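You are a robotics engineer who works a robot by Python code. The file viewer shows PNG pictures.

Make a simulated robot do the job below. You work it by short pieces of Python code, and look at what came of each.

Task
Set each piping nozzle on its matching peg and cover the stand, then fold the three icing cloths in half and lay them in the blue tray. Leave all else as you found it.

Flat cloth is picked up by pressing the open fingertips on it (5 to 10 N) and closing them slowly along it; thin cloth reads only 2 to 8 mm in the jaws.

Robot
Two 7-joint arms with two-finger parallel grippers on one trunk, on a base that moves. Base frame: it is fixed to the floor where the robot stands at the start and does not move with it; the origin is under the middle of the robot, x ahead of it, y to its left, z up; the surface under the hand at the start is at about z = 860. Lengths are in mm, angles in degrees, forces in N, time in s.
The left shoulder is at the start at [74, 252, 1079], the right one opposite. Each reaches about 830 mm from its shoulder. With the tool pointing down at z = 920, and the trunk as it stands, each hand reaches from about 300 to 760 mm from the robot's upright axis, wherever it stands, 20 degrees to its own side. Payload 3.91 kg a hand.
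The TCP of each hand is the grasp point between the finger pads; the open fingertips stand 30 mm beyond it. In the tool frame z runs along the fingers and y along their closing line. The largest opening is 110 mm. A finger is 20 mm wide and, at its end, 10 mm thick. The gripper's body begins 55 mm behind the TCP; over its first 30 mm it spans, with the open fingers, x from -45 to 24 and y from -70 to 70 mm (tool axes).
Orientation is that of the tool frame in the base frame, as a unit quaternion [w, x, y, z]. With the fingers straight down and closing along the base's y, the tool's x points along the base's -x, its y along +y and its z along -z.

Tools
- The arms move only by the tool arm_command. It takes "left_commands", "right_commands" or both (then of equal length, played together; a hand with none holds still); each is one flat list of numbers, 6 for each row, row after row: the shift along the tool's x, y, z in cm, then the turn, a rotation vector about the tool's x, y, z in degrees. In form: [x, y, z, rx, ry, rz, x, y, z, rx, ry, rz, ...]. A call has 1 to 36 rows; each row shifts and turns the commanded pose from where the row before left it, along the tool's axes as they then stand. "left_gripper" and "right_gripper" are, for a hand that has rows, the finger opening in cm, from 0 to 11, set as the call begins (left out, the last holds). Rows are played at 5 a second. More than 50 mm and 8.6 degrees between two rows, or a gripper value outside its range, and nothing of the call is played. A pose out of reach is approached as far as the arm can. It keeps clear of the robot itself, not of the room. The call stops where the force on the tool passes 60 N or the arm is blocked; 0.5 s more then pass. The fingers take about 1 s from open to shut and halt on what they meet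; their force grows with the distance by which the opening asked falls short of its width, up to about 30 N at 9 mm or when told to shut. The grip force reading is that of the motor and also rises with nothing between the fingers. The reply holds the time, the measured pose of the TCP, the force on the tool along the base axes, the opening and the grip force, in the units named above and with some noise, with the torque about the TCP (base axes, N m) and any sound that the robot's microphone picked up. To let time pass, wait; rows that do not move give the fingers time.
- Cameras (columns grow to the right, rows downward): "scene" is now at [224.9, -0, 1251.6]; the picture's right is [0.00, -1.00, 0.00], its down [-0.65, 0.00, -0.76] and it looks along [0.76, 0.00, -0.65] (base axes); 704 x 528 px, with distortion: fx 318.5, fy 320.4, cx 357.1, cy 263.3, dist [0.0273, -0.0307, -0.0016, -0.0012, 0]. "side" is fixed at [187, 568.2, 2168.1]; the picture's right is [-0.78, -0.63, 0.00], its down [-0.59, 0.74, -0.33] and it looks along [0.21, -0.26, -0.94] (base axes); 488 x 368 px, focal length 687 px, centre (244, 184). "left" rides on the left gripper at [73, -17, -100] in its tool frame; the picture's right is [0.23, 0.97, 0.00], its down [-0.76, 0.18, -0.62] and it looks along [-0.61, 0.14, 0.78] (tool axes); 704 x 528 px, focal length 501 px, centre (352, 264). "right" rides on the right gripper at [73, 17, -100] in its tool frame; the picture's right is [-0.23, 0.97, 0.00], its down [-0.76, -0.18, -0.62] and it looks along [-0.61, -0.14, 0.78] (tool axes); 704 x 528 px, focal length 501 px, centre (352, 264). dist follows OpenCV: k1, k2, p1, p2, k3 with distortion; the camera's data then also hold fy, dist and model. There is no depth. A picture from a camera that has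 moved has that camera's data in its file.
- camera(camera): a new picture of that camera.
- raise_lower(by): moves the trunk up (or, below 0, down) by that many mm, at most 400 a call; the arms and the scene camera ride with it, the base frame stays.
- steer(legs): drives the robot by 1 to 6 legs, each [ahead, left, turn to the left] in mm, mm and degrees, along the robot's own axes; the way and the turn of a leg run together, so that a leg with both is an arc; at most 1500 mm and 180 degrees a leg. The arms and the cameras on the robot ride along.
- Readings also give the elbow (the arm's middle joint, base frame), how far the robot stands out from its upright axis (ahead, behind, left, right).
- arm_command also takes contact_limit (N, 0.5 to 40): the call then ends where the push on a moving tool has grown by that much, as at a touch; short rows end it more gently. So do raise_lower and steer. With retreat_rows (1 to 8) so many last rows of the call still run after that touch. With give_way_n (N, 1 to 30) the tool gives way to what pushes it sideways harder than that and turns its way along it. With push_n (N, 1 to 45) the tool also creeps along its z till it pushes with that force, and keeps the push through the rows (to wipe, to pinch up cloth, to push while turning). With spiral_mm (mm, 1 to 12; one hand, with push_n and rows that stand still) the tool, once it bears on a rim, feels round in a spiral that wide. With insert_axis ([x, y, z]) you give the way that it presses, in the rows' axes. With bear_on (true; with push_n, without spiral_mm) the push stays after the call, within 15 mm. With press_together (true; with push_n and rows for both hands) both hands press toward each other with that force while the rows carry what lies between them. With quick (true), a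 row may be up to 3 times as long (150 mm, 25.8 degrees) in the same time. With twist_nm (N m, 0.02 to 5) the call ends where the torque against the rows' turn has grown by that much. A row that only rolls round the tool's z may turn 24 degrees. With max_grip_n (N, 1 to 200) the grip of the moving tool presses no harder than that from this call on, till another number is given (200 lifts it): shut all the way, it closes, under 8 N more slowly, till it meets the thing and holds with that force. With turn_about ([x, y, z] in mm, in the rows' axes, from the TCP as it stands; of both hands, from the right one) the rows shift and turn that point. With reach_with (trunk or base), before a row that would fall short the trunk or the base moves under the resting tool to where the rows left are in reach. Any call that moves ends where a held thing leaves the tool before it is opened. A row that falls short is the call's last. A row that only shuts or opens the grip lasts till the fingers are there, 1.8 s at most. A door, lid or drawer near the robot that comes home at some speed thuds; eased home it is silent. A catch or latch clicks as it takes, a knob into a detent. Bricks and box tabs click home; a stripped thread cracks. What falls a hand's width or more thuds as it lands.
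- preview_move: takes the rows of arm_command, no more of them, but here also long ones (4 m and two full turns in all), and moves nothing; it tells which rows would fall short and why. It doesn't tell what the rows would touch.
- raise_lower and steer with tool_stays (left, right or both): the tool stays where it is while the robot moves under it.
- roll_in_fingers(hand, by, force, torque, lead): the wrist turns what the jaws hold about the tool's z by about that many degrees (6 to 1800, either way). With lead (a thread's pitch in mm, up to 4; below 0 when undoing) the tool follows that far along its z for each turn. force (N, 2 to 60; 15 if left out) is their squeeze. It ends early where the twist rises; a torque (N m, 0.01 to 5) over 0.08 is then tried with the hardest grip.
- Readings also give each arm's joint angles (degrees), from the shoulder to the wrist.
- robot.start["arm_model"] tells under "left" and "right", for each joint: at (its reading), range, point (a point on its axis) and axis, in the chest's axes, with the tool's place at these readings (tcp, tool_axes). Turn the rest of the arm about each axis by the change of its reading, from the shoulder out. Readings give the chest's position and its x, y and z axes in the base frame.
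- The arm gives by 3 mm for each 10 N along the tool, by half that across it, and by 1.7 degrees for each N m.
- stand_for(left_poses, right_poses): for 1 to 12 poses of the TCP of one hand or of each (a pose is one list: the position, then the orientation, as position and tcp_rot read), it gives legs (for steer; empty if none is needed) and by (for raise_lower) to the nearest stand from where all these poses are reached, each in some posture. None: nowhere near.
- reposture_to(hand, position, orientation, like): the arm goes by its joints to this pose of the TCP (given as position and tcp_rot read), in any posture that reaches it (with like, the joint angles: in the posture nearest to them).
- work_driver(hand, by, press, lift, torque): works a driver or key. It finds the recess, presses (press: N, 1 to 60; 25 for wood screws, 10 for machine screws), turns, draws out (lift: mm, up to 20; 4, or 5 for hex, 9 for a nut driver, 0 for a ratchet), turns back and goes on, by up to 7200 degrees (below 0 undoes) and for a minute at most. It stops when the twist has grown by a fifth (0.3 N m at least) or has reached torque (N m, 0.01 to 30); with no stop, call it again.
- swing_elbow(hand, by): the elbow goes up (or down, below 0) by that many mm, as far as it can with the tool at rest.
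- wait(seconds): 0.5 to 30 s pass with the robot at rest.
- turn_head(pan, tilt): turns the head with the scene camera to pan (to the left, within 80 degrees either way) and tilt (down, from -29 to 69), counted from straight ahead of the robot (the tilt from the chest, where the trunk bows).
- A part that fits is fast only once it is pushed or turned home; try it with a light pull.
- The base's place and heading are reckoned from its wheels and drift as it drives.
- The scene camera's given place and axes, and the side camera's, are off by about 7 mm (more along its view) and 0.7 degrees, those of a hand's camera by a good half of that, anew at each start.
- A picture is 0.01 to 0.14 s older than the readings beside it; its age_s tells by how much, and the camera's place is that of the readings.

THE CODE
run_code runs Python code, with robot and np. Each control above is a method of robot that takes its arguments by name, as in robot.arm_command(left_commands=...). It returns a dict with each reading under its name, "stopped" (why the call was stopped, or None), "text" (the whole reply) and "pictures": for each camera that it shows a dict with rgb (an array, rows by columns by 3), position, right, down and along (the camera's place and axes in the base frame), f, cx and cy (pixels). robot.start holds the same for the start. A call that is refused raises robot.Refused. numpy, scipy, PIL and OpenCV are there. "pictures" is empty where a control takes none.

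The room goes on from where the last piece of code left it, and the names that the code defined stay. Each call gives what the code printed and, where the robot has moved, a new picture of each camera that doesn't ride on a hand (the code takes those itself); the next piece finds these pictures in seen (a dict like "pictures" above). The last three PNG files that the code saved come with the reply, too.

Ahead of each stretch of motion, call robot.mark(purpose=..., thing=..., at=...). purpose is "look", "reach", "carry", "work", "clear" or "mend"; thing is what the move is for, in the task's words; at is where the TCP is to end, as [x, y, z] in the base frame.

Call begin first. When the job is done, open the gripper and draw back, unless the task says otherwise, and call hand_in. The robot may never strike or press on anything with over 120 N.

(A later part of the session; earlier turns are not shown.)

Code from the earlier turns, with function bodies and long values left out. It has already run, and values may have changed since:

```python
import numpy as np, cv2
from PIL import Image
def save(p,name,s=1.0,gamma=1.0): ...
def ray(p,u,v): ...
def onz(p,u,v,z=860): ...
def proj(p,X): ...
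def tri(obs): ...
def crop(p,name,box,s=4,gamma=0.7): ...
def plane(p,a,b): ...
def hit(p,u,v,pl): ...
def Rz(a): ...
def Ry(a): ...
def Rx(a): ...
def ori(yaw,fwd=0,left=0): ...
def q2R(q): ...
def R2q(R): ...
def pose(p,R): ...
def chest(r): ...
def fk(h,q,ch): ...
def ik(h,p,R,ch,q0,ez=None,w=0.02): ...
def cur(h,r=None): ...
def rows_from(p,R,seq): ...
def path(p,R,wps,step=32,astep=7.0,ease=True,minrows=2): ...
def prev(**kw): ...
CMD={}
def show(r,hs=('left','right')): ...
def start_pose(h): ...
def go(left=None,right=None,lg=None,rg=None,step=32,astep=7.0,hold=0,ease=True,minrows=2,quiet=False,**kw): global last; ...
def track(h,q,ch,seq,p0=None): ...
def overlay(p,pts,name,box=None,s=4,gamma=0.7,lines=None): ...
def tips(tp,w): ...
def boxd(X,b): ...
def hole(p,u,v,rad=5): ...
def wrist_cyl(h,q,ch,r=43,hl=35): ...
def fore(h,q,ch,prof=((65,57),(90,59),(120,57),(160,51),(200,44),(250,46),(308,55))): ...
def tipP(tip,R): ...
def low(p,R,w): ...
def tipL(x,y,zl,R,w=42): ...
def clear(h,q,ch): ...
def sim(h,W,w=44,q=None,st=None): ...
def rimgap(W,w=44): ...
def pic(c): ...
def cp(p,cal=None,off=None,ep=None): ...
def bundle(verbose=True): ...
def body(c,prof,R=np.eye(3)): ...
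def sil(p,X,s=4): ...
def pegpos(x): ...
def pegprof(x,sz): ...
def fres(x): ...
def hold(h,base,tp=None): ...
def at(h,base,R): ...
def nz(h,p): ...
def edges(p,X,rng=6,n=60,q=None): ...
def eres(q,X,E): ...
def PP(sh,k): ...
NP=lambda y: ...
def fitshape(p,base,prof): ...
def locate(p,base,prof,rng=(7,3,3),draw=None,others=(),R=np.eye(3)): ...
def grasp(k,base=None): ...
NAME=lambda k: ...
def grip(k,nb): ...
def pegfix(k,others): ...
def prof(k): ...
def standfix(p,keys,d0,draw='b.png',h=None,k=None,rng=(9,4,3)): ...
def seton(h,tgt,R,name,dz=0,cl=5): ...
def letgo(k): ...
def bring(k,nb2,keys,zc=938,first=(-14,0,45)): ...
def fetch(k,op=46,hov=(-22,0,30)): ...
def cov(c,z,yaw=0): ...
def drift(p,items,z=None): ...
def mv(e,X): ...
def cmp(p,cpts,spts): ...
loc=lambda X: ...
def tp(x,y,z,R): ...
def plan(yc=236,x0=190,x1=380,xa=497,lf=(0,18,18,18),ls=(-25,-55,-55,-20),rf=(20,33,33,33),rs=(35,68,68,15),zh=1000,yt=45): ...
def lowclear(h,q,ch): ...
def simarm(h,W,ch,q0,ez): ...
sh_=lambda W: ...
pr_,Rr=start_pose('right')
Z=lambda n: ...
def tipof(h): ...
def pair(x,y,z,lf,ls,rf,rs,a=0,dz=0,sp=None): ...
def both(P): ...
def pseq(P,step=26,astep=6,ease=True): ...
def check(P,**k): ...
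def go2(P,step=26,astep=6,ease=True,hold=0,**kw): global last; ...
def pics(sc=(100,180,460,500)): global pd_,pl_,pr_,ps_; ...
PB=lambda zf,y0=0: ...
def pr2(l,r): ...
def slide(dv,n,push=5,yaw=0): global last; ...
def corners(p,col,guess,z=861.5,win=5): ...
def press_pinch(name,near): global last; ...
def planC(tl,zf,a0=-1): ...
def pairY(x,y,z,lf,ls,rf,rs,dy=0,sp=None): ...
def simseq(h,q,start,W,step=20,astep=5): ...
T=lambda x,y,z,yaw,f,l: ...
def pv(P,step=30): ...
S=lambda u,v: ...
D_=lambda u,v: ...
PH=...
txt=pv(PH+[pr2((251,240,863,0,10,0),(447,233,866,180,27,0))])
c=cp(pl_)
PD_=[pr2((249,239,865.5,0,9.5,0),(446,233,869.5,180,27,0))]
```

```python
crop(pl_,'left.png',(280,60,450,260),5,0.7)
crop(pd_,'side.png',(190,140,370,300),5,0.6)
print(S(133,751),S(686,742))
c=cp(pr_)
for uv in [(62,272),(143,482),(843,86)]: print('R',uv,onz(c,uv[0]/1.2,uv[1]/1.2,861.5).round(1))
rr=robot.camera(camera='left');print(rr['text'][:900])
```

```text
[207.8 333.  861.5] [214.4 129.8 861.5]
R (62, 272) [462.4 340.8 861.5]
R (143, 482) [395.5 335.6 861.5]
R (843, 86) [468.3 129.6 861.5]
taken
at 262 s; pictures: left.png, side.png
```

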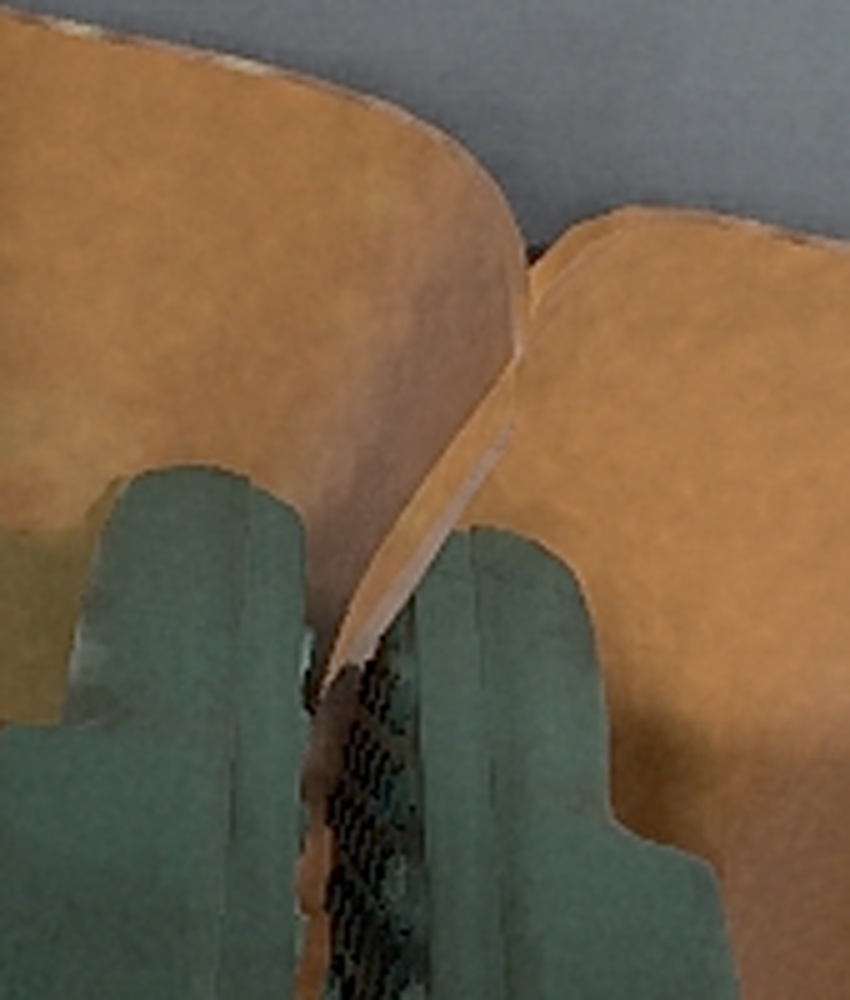

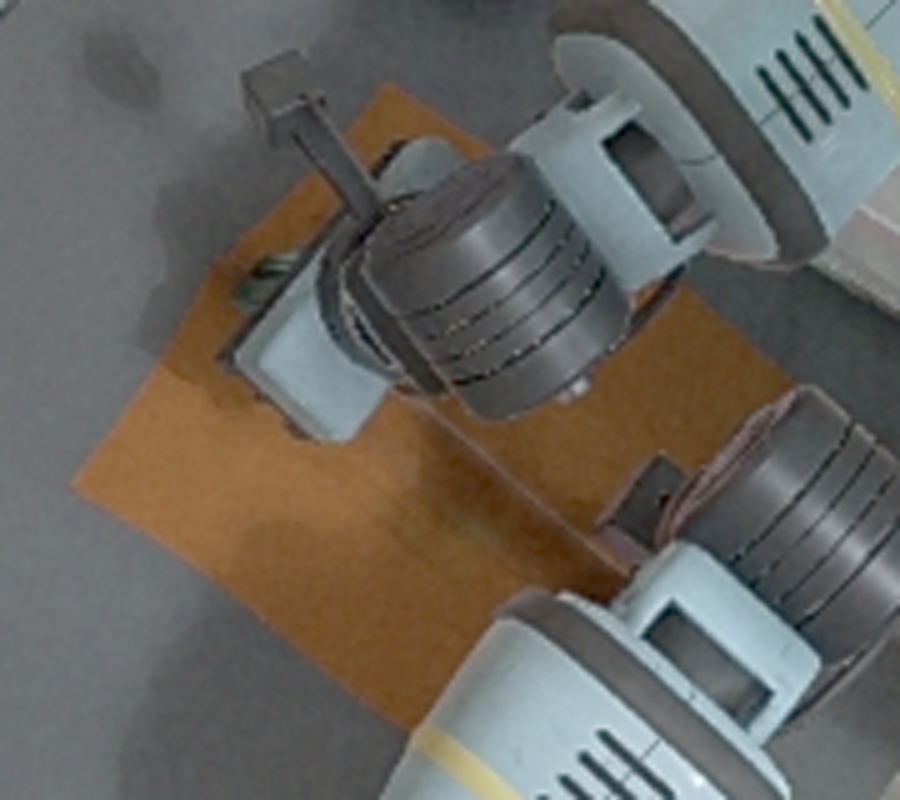

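```python
tl,tr=tipof('left'),tipof('right');span=np.linalg.norm(tr-tl)-2.5;print(tl,tr,span)
lift=[pairY(251,236,905,10,0,27,5,6),pairY(272,231,997,10,-10,29,36,5)]
car=[pairY(345,205,1003,10,-35,33,59,4),pairY(455,155,1000,8,-56,37,66,8),pairY(493,125,995,7,-63,37,65,12)]
r=check(lift+car,step=24)
r=check(lift,step=20)
```

```text
[250.  238.8 861.8] [450.5 232.6 864. ] 198.06336199589495
left 21 rows; shelf,bracket,cover,bodyz,body-shelf [ 34. 235.  76. 951.  43.] qmin [ 100.   32.  -81.   82. -101.   62. -137.] qmax [124.  51. -53. 138. -71. 100. -86.] elbow [229.7 496.3 993.1]
right 21 rows; shelf,bracket,cover,bodyz,body-shelf [ 37. 102.  18. 927.  17.] qmin [ 109.  -12.  -93.   34. -119.   33.   31.] qmax [124.  13. -56.  87. -84.  82.  92.] elbow [ 270.8 -148.1 1037.9]
every row is in reach
left 10 rows; shelf,bracket,cover,bodyz,body-shelf [200. 242.  75. 949. 205.] qmin [ 113.   42.  -81.  130. -101.   98.  -92.] qmax [124.  45. -66. 138. -81. 100. -86.] elbow [ 200.4  559.1 1104.4]
right 10 rows; shelf,bracket,cover,bodyz,body-shelf [ 88. 162.  58. 925.  21.] qmin [ 121.  -12.  -93.   68. -116.   65.   82.] qmax [ 124.    7.  -77.   86. -114.   82.   91.] elbow [ 273.4 -172.  1084.9]
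every row is in reach
at 262 s; pictures: scene, side
```

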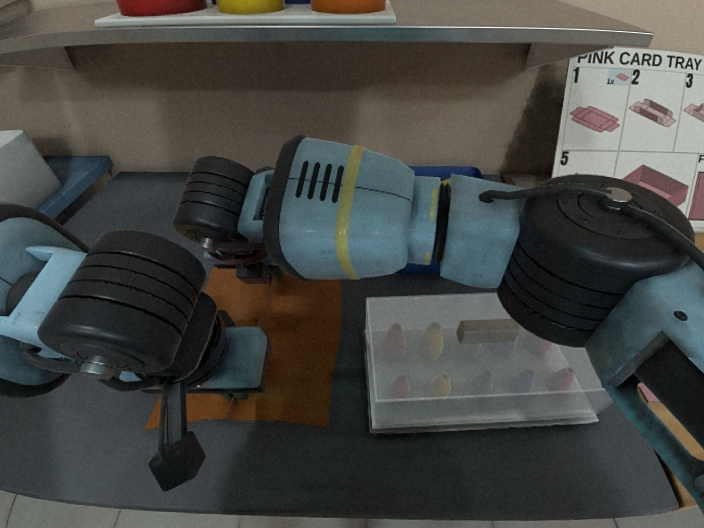

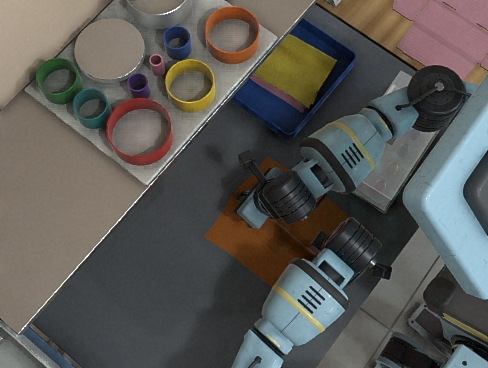

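```python
robot.mark(purpose='work',thing='orange icing cloth',at=[float(v) for v in lift[-1][0][0]])
go2(lift,step=20);pics()
```

```text
left [ 268.   238.8 1023.4] z [0.172, -0.173, -0.97] F [0.0, 0.3, 0.1] w 2.7 g 10.0 el [200.9, 560.1, 1101.9] q [123.2, 45.3, -65.7, 130.3, -81.4, 97.9, -92.5]
right [ 456.5  213.1 1014.1] z [0.48, 0.517, -0.709] F [-1.0, -0.9, -0.2] w 2.5 g 9.6 el [273.9, -172.0, 1079.1] q [119.8, 6.6, -76.5, 85.8, -116.1, 64.8, 90.2]
t 264.2 stopped None ["left joints allow a turn about the tool's z of: [80.0, -270.0]", "right joints allow a turn about the tool's z of: [110.0, -270.0]"] chest [-73.8, 93.4, 1090.5] base [-128.9, 95.3, -0.7]
at 265 s; pictures: scene, side, left.png, right.png, scene.png
```

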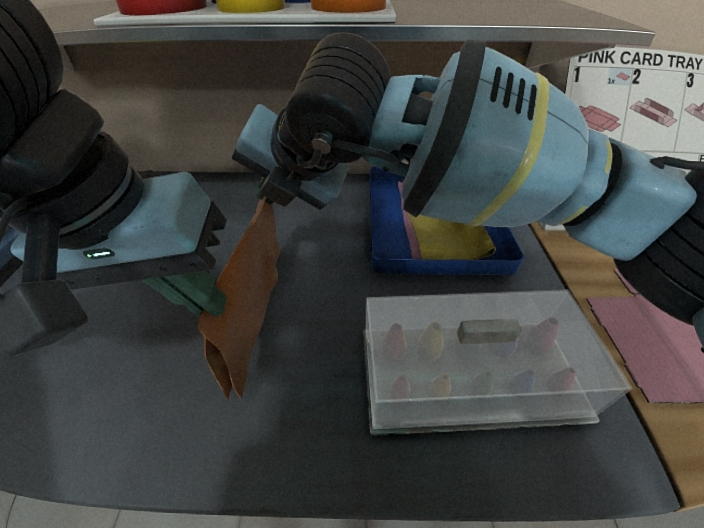

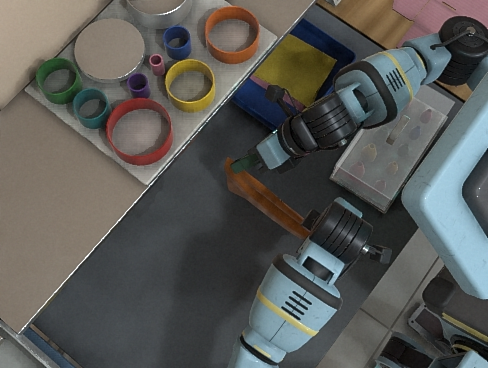

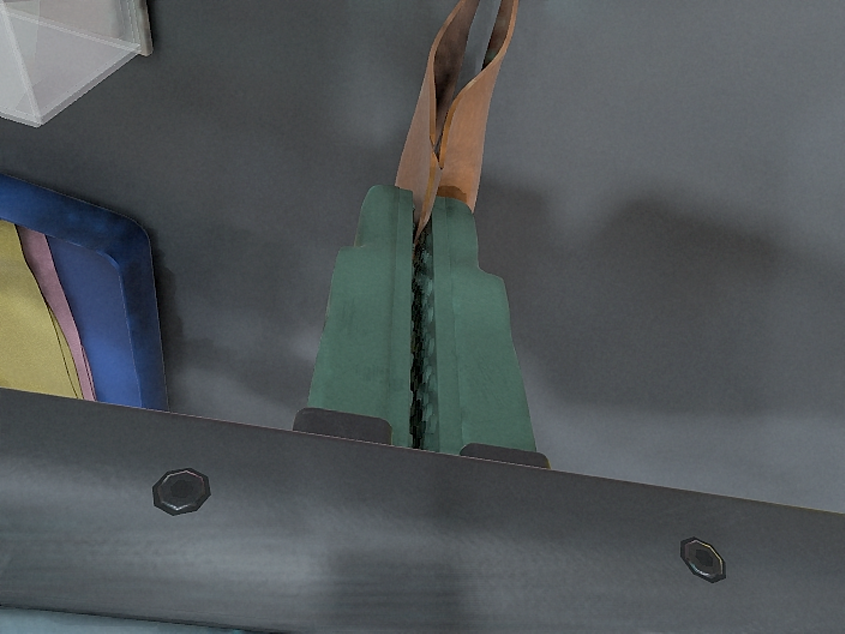

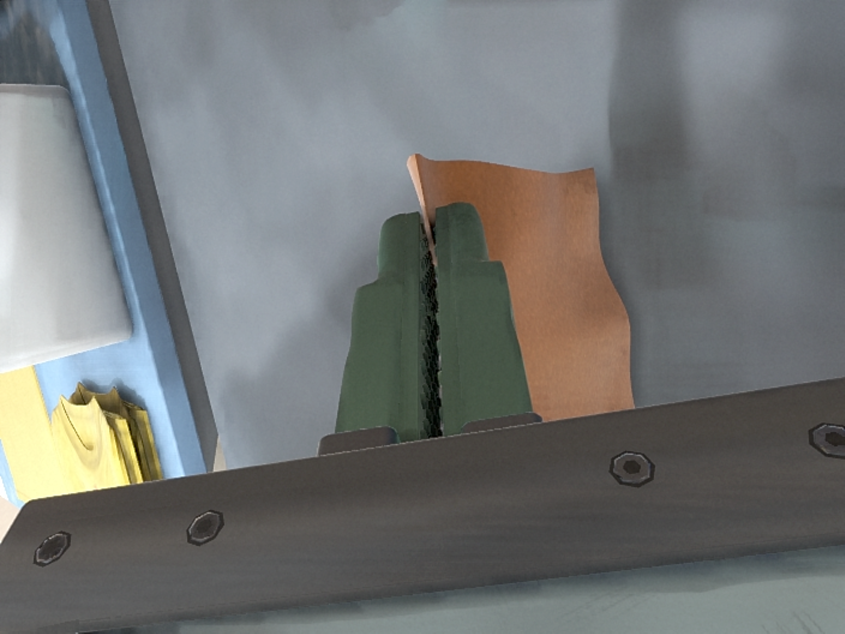

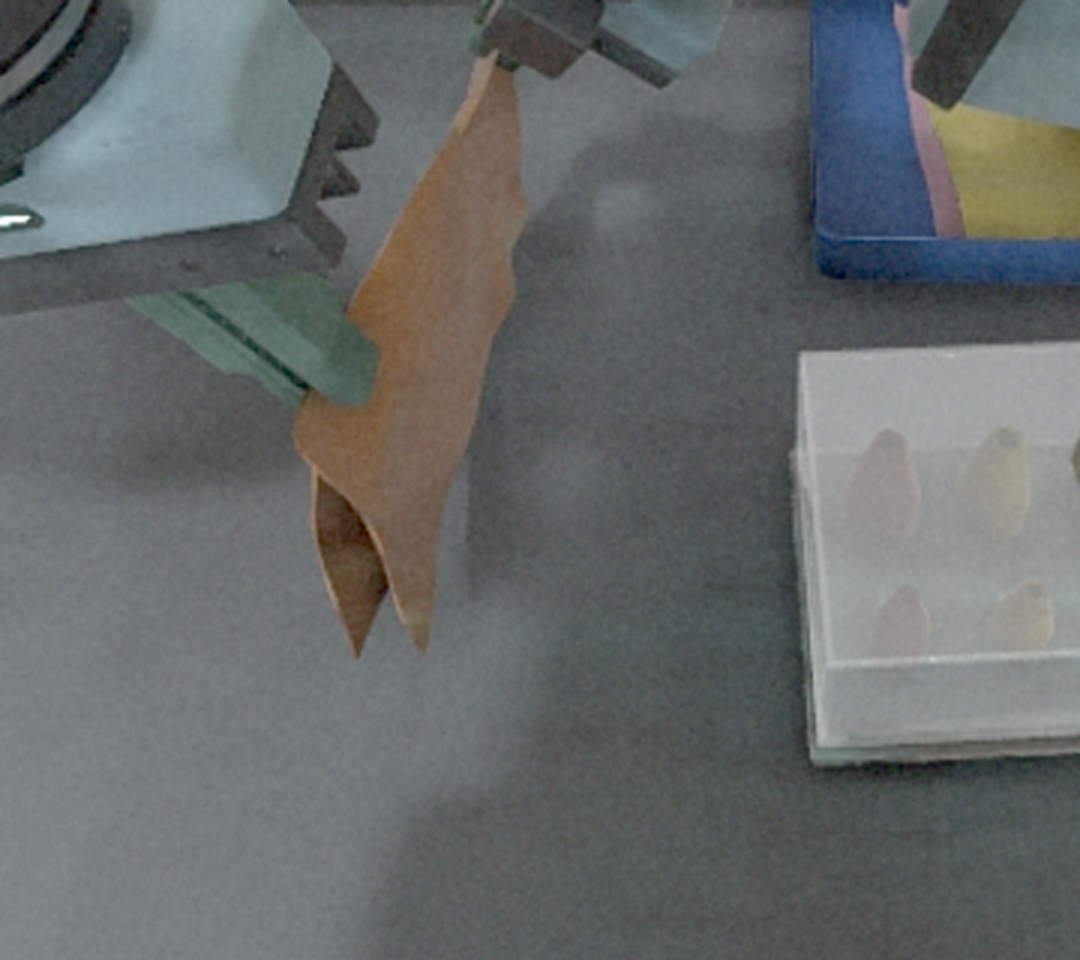

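```python
CMD.clear()
c=cp(ps_)
for uv in [(100+358/3,180+657/3),(100+425/3,180+654/3)]:
    print([onz(c,*uv,z).round() for z in (875,885,895,905)])
c=cp(pr_)
print([onz(c,594/1.2,168/1.2,z).round() for z in (875,885,895,905)])
print(tipof('left'),tipof('right'))
car=[pairY(345,205,1000,10,-35,33,59,4),pairY(452,155,995,8,-56,37,66,8),pairY(492,120,988,7,-62,37,64,11)]
lay=[pairY(494,78,978,7,-61,37,61,11),pairY(495,35,957,7,-55,37,52,10),pairY(497,-20,930,8,-47,37,37,7),pairY(498,-62,908,9,-40,37,20,4),pairY(498,-88,891,10,-36,37,8,0)]
r=check(car+lay,step=22)
```

```text
[array([239., 255., 875.]), array([234., 251., 885.]), array([230., 246., 895.]), array([226., 242., 905.])]
[array([240., 230., 875.]), array([236., 226., 885.]), array([232., 223., 895.]), array([228., 219., 905.])]
[array([485., 238., 875.]), array([484., 234., 885.]), array([484., 229., 895.]), array([484., 224., 905.])]
[273.2 233.6 994.3] [470.9 228.6 992.8]
left 26 rows; shelf,bracket,cover,bodyz,body-shelf [ 37. 215.  40. 914.  49.] qmin [ 100.   -5.  -76.   54.  -95.   59. -136.] qmax [122.  51. -54. 129. -72.  96. -94.] elbow [ 271.7  282.5 1039.2]
right 26 rows; shelf,bracket,cover,bodyz,body-shelf [ 37.  46.  15. 921.  17.] qmin [ 108.    3.  -80.   36. -120.   32.   29.] qmax [119.  14. -56.  86. -85.  63.  90.] elbow [ 270.3 -208.4 1059.5]
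every row is in reach
at 266 s; pictures: scene, side
```

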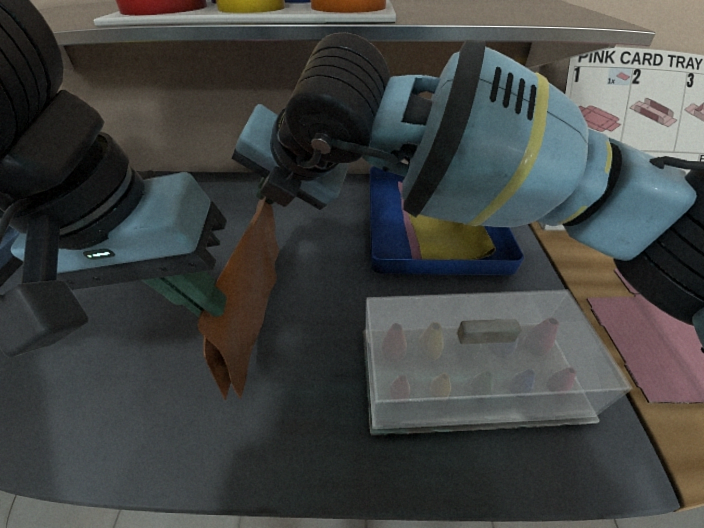

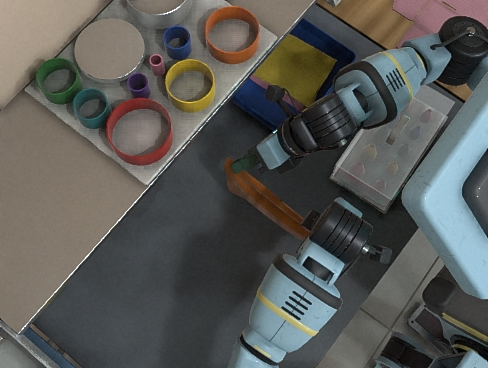

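```python
lay=[pairY(494,78,979,7,-61,37,61,11),pairY(496,35,958,7,-55,37,52,10),pairY(499,-20,930,8,-47,37,37,7),pairY(501,-62,908,9,-40,37,20,4),pairY(501,-88,891,10,-36,37,8,0)]
r=check(car+lay,step=20)
if r[:,[0,1,2,4]].min()>13:
    robot.mark(purpose='carry',thing='orange icing cloth',at=[float(v) for v in lay[-1][0][0]])
    go2(car+lay,step=20);pics((330,130,560,300))
```

```text
left 28 rows; shelf,bracket,cover,bodyz,body-shelf [ 38. 214.  43. 914.  49.] qmin [ 100.   -6.  -76.   52.  -94.   59. -136.] qmax [122.  51. -54. 129. -72.  96. -94.] elbow [ 271.2  279.9 1039.8]
right 28 rows; shelf,bracket,cover,bodyz,body-shelf [ 36.  46.  15. 921.  17.] qmin [ 108.    3.  -80.   35. -119.   32.   27.] qmax [119.  13. -56.  86. -85.  63.  90.] elbow [ 271.3 -201.9 1060.2]
every row is in reach
left [494.5 -70.4 914.3] z [0.17, -0.578, -0.798] F [-0.4, 0.3, -0.2] w 2.7 g 10.2 el [270.9, 280.1, 1037.0] q [112.3, -5.7, -75.0, 52.7, -95.4, 61.6, -122.1]
right [681.1 -92.2 913.6] z [0.597, 0.112, -0.794] F [-0.9, -0.2, -0.3] w 2.5 g 9.7 el [271.1, -199.9, 1060.1] q [116.8, 11.6, -79.6, 34.6, -108.5, 55.2, 26.8]
t 272.3 stopped None ["left joints allow a turn about the tool's z of: [50.0, -300.0]", "right joints allow a turn about the tool's z of: [150.0, -200.0]"] chest [-73.7, 93.2, 1090.3] base [-128.9, 95.3, -0.7]
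at 272 s; pictures: scene, side, left.png, right.png, scene.png
```

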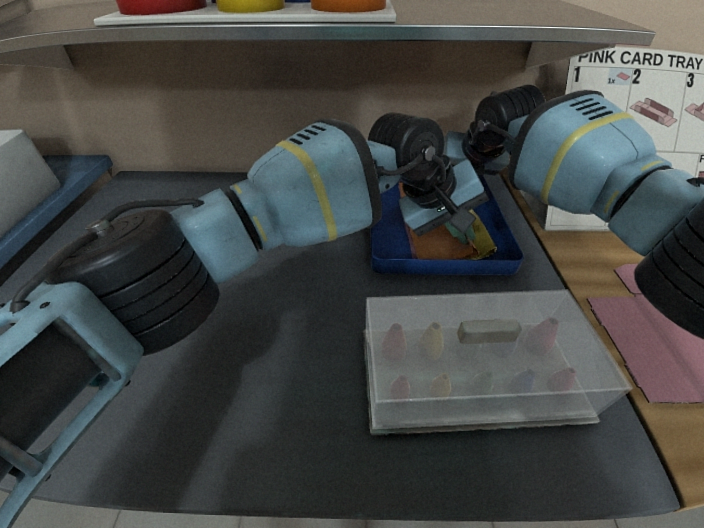

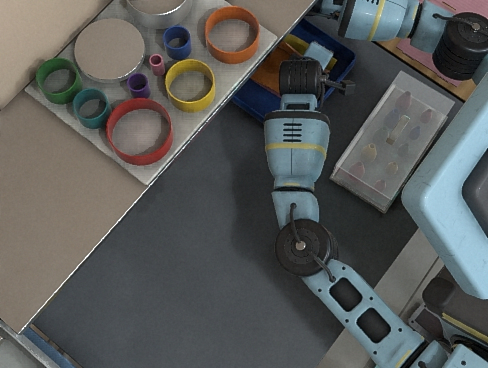

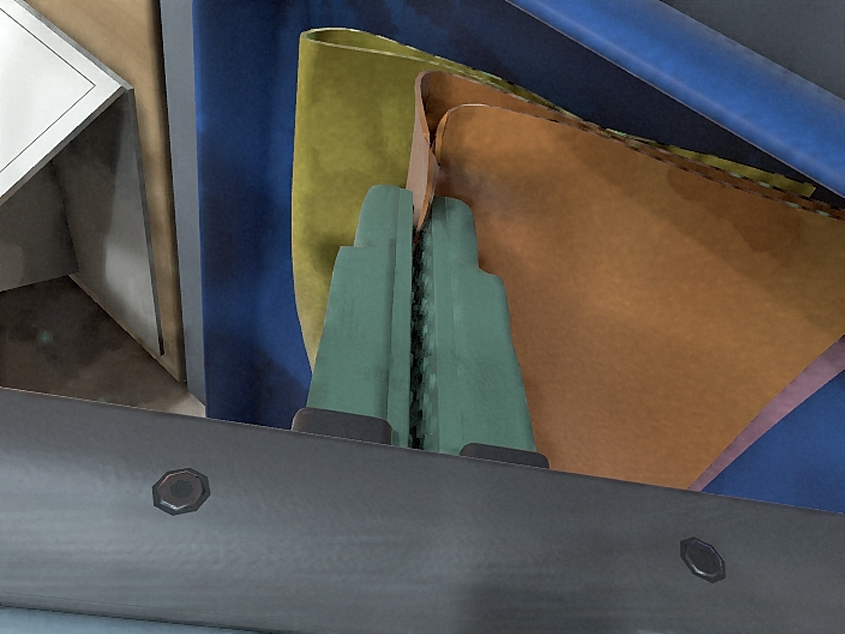

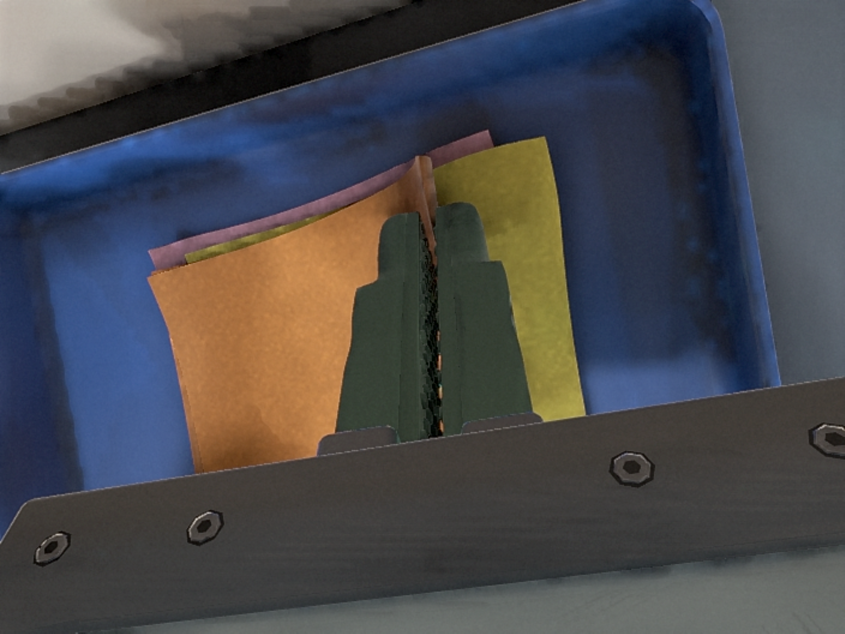

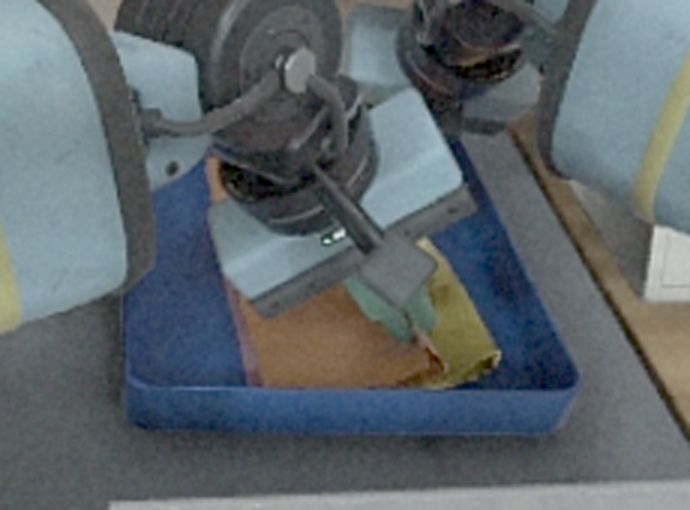

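```python
P1_=[pr2((501,-113,892,0,10,-37),(697,-118,888,180,36,4)),pr2((498,-119,913,0,11,-39),(682,-123,906,180,37,4))]
r=check(P1_,step=12)
robot.mark(purpose='clear',thing='orange icing cloth',at=[float(v) for v in P1_[-1][0][0]])
last=robot.arm_command(left_commands=Z(1),right_commands=Z(1),left_gripper=1.8,right_gripper=1.8)
go2(P1_,step=12);pics((330,130,560,300))
```

```text
left 7 rows; shelf,bracket,cover,bodyz,body-shelf [ 52. 190.  43. 913. 115.] qmin [ 112.  -10.  -75.   47.  -95.   59. -124.] qmax [ 114.   -7.  -74.   51.  -95.   61. -121.] elbow [ 267.1  258.5 1045.9]
right 7 rows; shelf,bracket,cover,bodyz,body-shelf [ 32.  37.  63. 922.  83.] qmin [ 117.   12.  -82.   35. -112.   55.   25.] qmax [ 118.   20.  -80.   48. -109.   59.   32.] elbow [ 262.5 -247.8 1067.3]
every row is in reach
left [ 490.7 -100.4  934.6] z [0.187, -0.618, -0.763] F [-0.7, 0.5, 0.1] w 17.7 g 0.1 el [266.9, 259.0, 1045.0] q [113.5, -9.3, -74.0, 49.8, -95.4, 59.4, -121.4]
right [ 663.7 -125.5  929. ] z [0.6, 0.058, -0.798] F [-0.3, -0.3, -0.9] w 18.5 g 0.0 el [262.0, -248.0, 1066.8] q [118.0, 19.9, -81.8, 47.6, -111.7, 58.9, 31.7]
t 274.7 stopped None ["left joints allow a turn about the tool's z of: [50.0, -290.0]", "right joints allow a turn about the tool's z of: [140.0, -200.0]"] chest [-73.7, 93.6, 1090.3] base [-128.9, 95.3, -0.7]
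at 275 s; pictures: scene, side, left.png, right.png, scene.png
```

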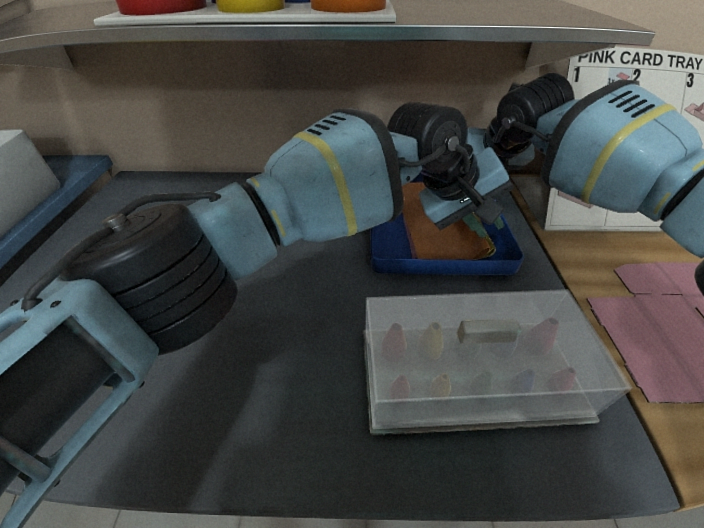

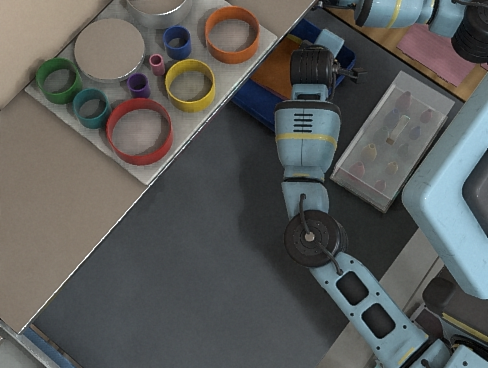

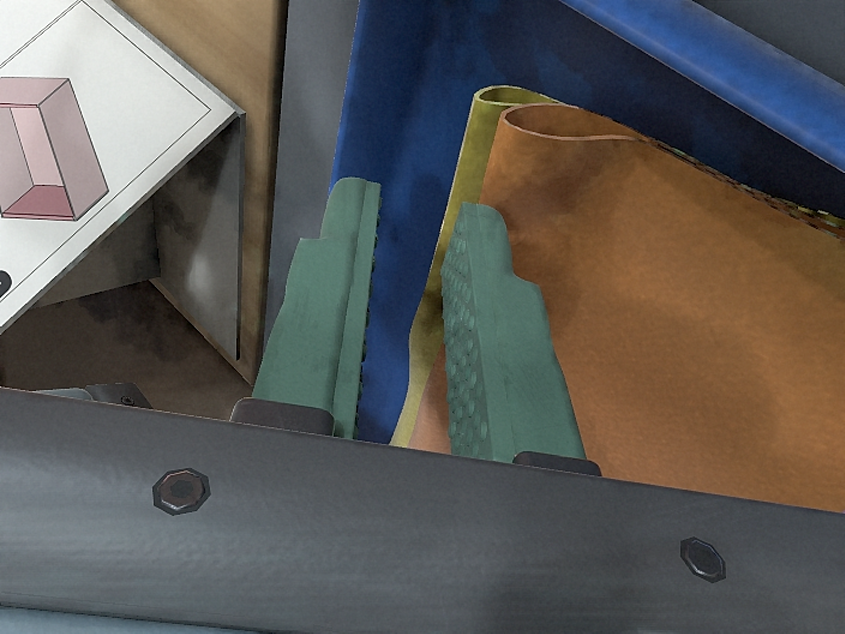

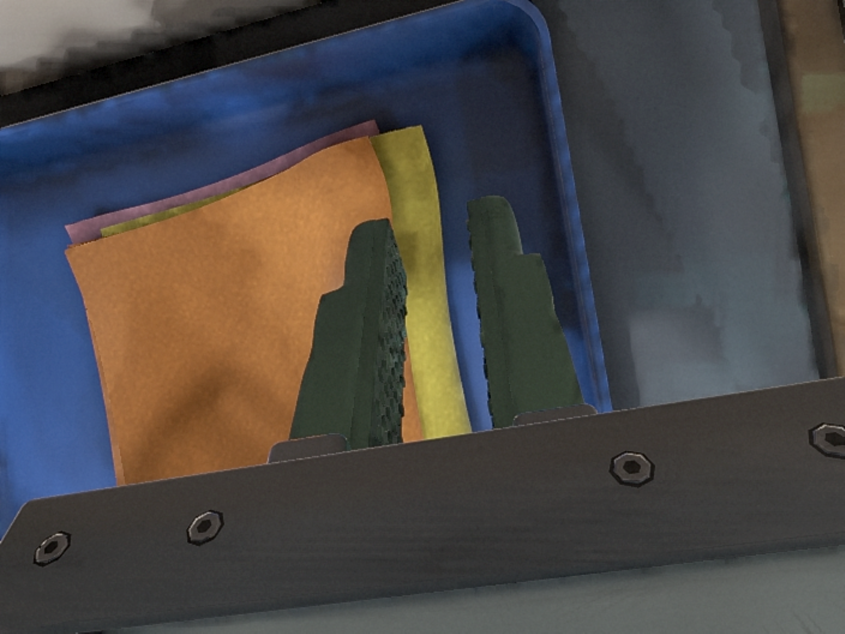

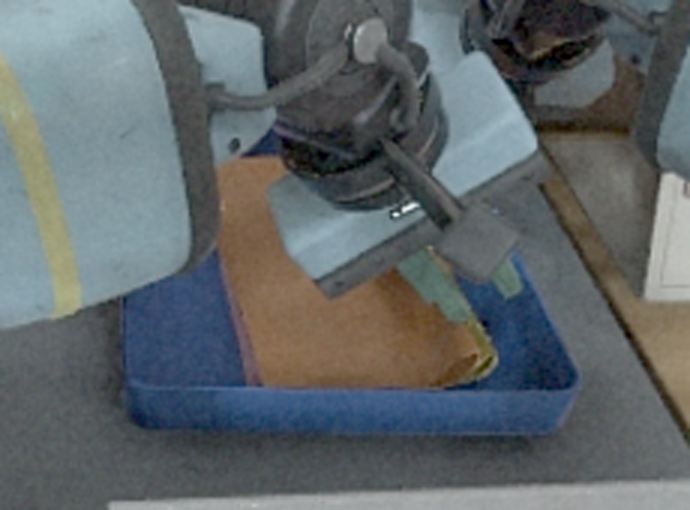

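```python
P2_=[pr2((484,-90,948,0,13,-37),(640,-124,916,180,38,4)),pr2((455,40,968,0,16,-26),(560,-116,938,180,38,6)),pr2((420,190,980,0,14,-12),(480,-122,968,180,32,6)),pr2((390,300,985,0,10,-3),(430,-150,990,180,24,3))]
r=check(P2_,step=30)
if r[:,[0,1,2,4]].min()>15 and pv(P2_).startswith('every'):
    robot.mark(purpose='clear',thing='orange icing cloth',at=[float(v) for v in P2_[-1][0][0]])
    go2(P2_,step=30,left_gripper=7,right_gripper=7);pics((340,140,650,450))
```

```text
left 17 rows; shelf,bracket,cover,bodyz,body-shelf [ 26. 193.  49. 941.  64.] qmin [ 115.   -8.  -78.   53.  -99.   60. -119.] qmax [ 128.   47.  -74.  108.  -87.   98. -104.] elbow [ 195.9  564.2 1117.4]
right 17 rows; shelf,bracket,cover,bodyz,body-shelf [ 20.  41.  89. 944.  27.] qmin [ 118.   23.  -83.   54. -118.   60.   36.] qmax [128.  51. -79. 110. -99.  89.  61.] elbow [ 166.4 -402.8 1111.8]
every row is in reach
left [ 384.4  301.6 1014.2] z [0.175, -0.055, -0.983] F [-0.2, 0.1, -0.2] w 70.0 g 0.1 el [194.0, 565.2, 1120.1] q [129.1, 46.9, -78.9, 108.2, -86.9, 96.8, -117.4]
right [ 417.7 -152.4 1017.2] z [0.403, 0.048, -0.914] F [-0.4, -0.6, -0.6] w 70.1 g 0.0 el [165.0, -403.0, 1115.0] q [128.5, 51.5, -79.7, 110.3, -98.9, 88.5, 58.6]
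t 278.6 stopped None ["left joints allow a turn about the tool's z of: [50.0, -290.0]", "right joints allow a turn about the tool's z of: [110.0, -230.0]"] chest [-73.7, 93.3, 1090.2] base [-128.9, 95.3, -0.7]
at 279 s; pictures: scene, side, left.png, right.png, scene.png
```

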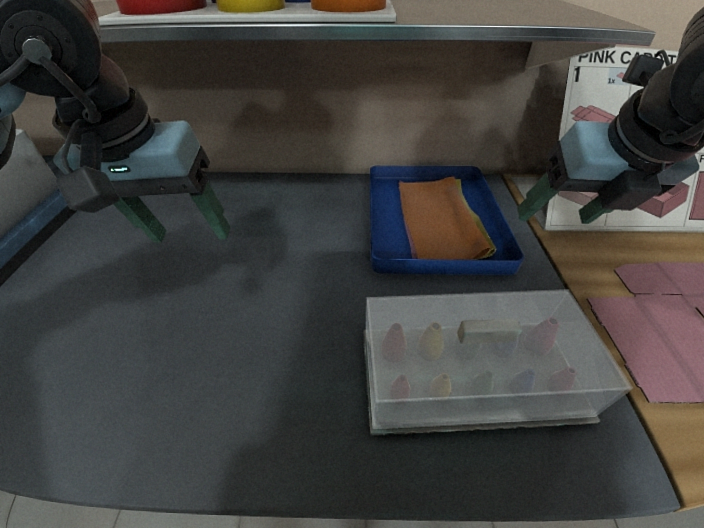

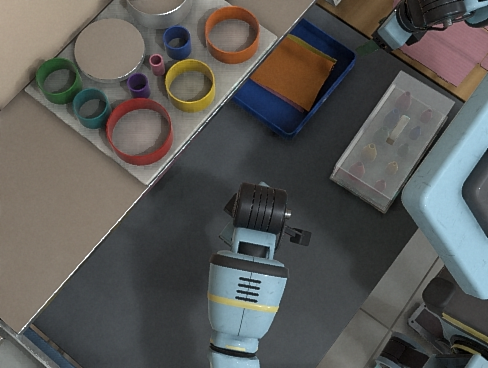

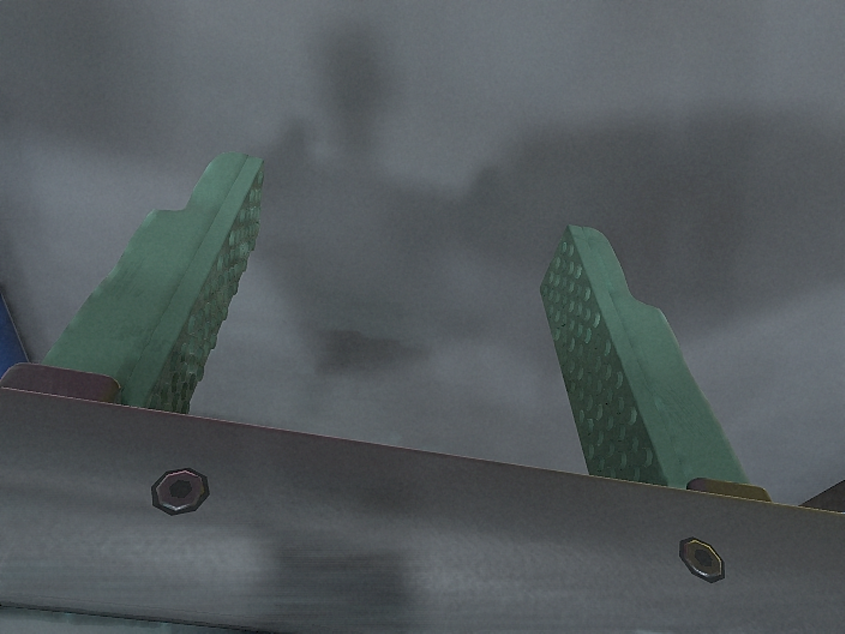

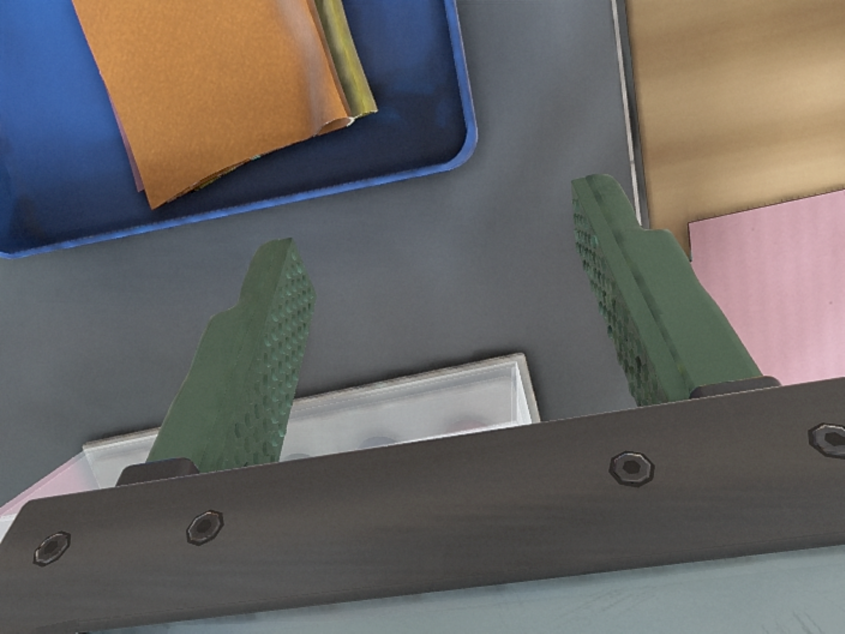

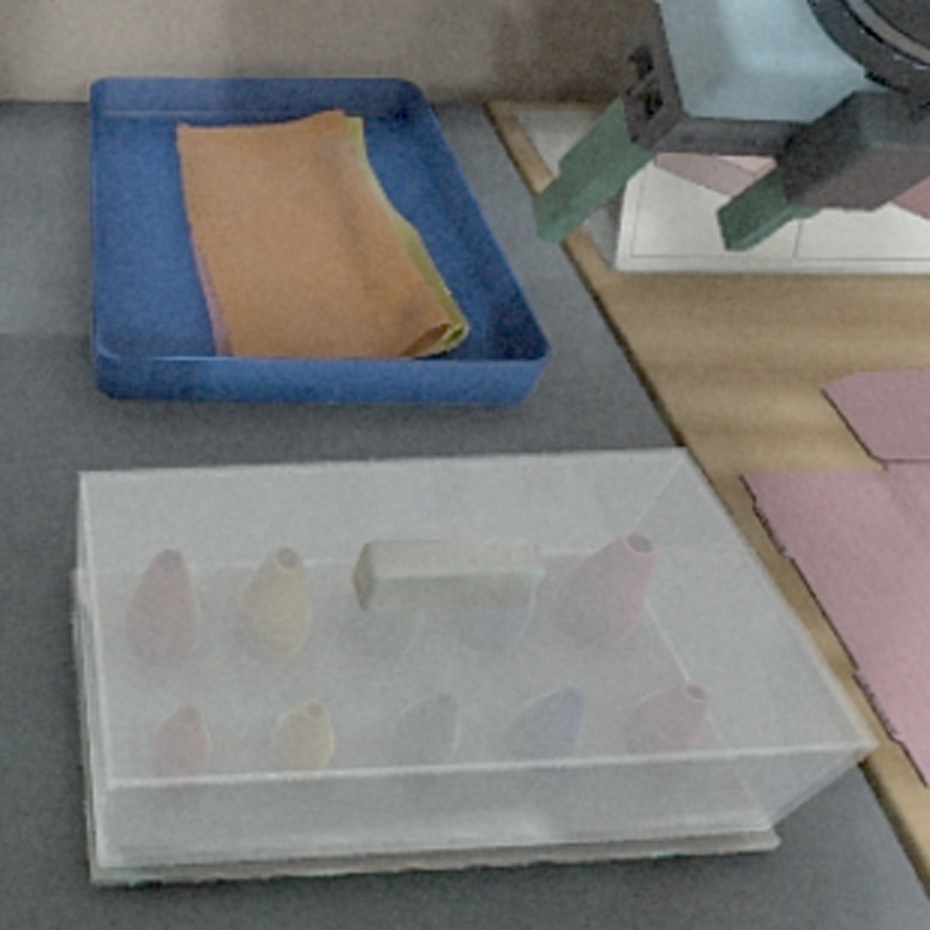

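```python
a=robot.start['pictures']['side']['rgb'];b=pic('side')['rgb']
Image.fromarray(cv2.resize(np.hstack([a,b]),None,fx=1.7,fy=1.7,interpolation=cv2.INTER_CUBIC)).save('cmp.png')
Image.fromarray(robot.start['pictures']['scene']['rgb']).save('start_scene.png')
crop(pr_,'right.png',(40,40,420,230),3,0.8)
```

```text
at 279 s; pictures: cmp.png, start_scene.png, right.png
```

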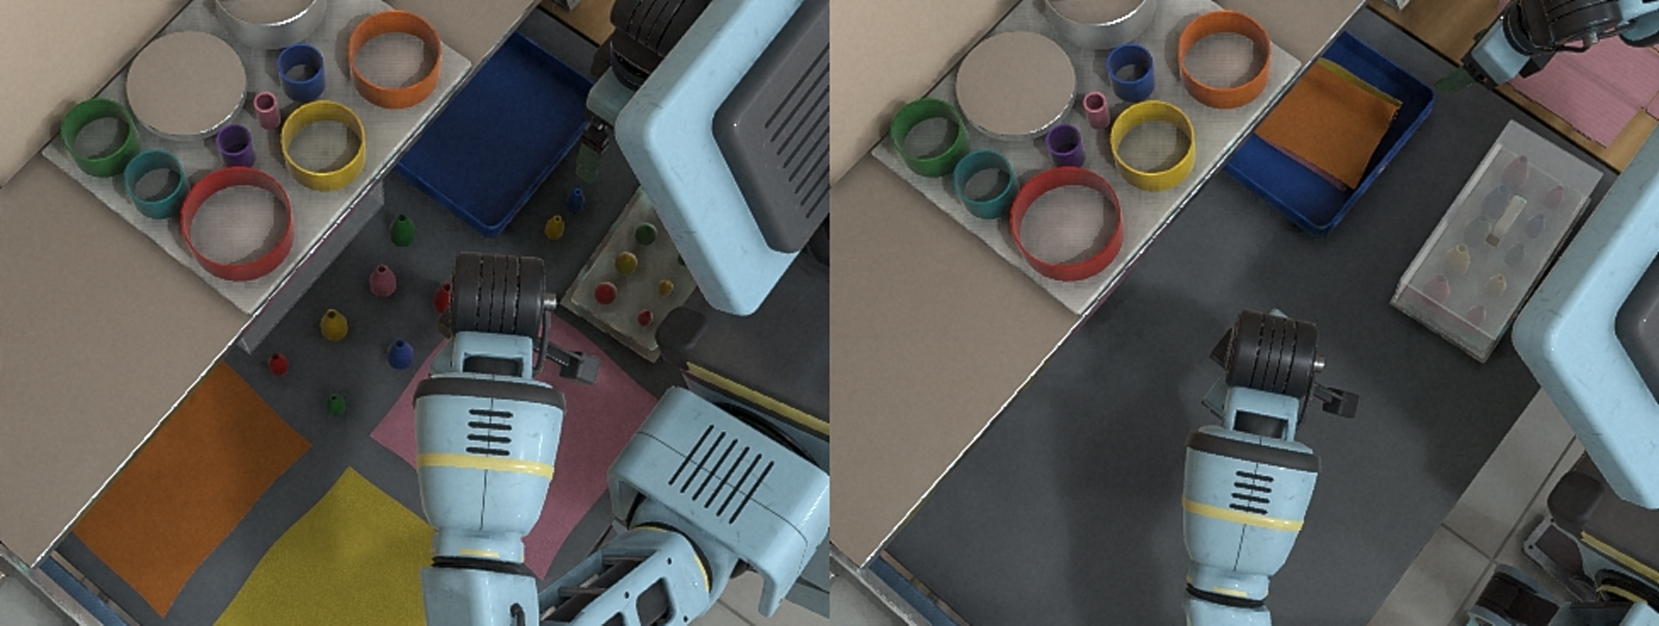

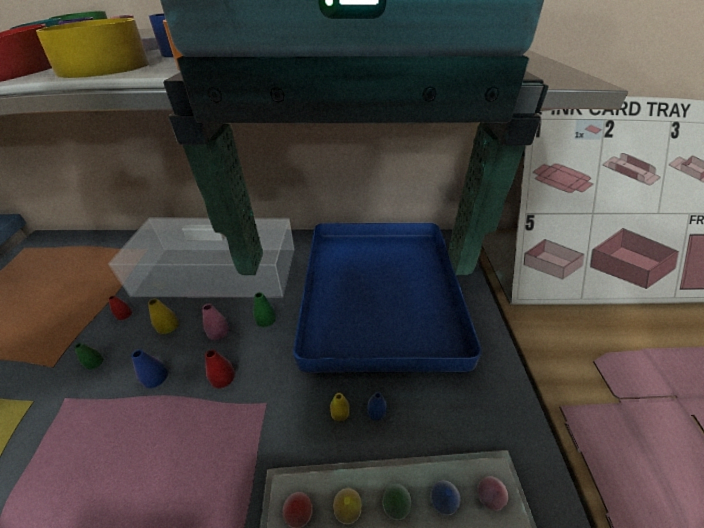

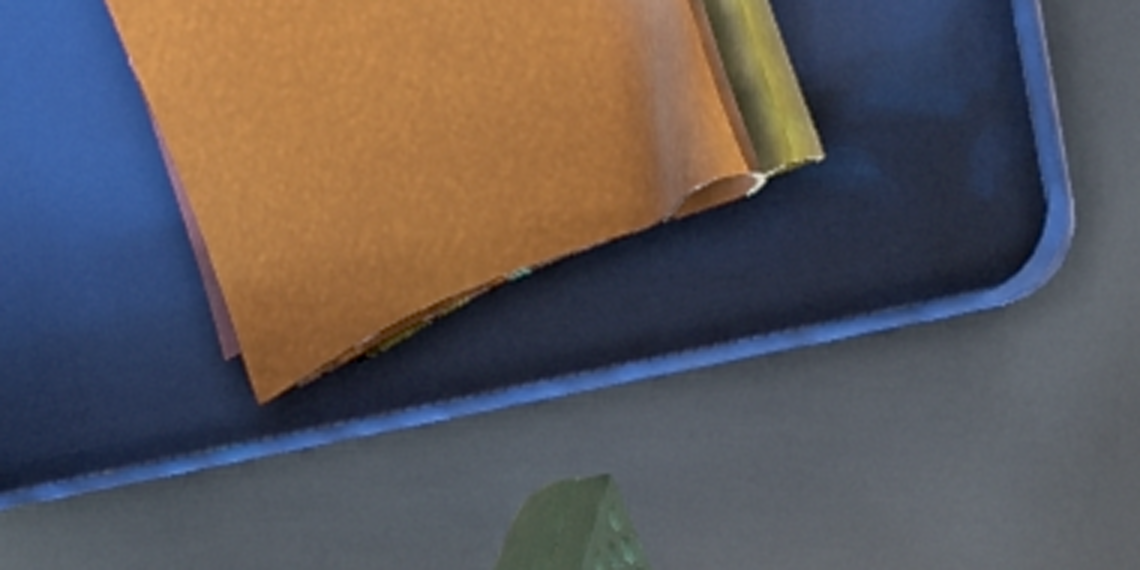

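Request:
hand_in()

```text
Handed in.
```

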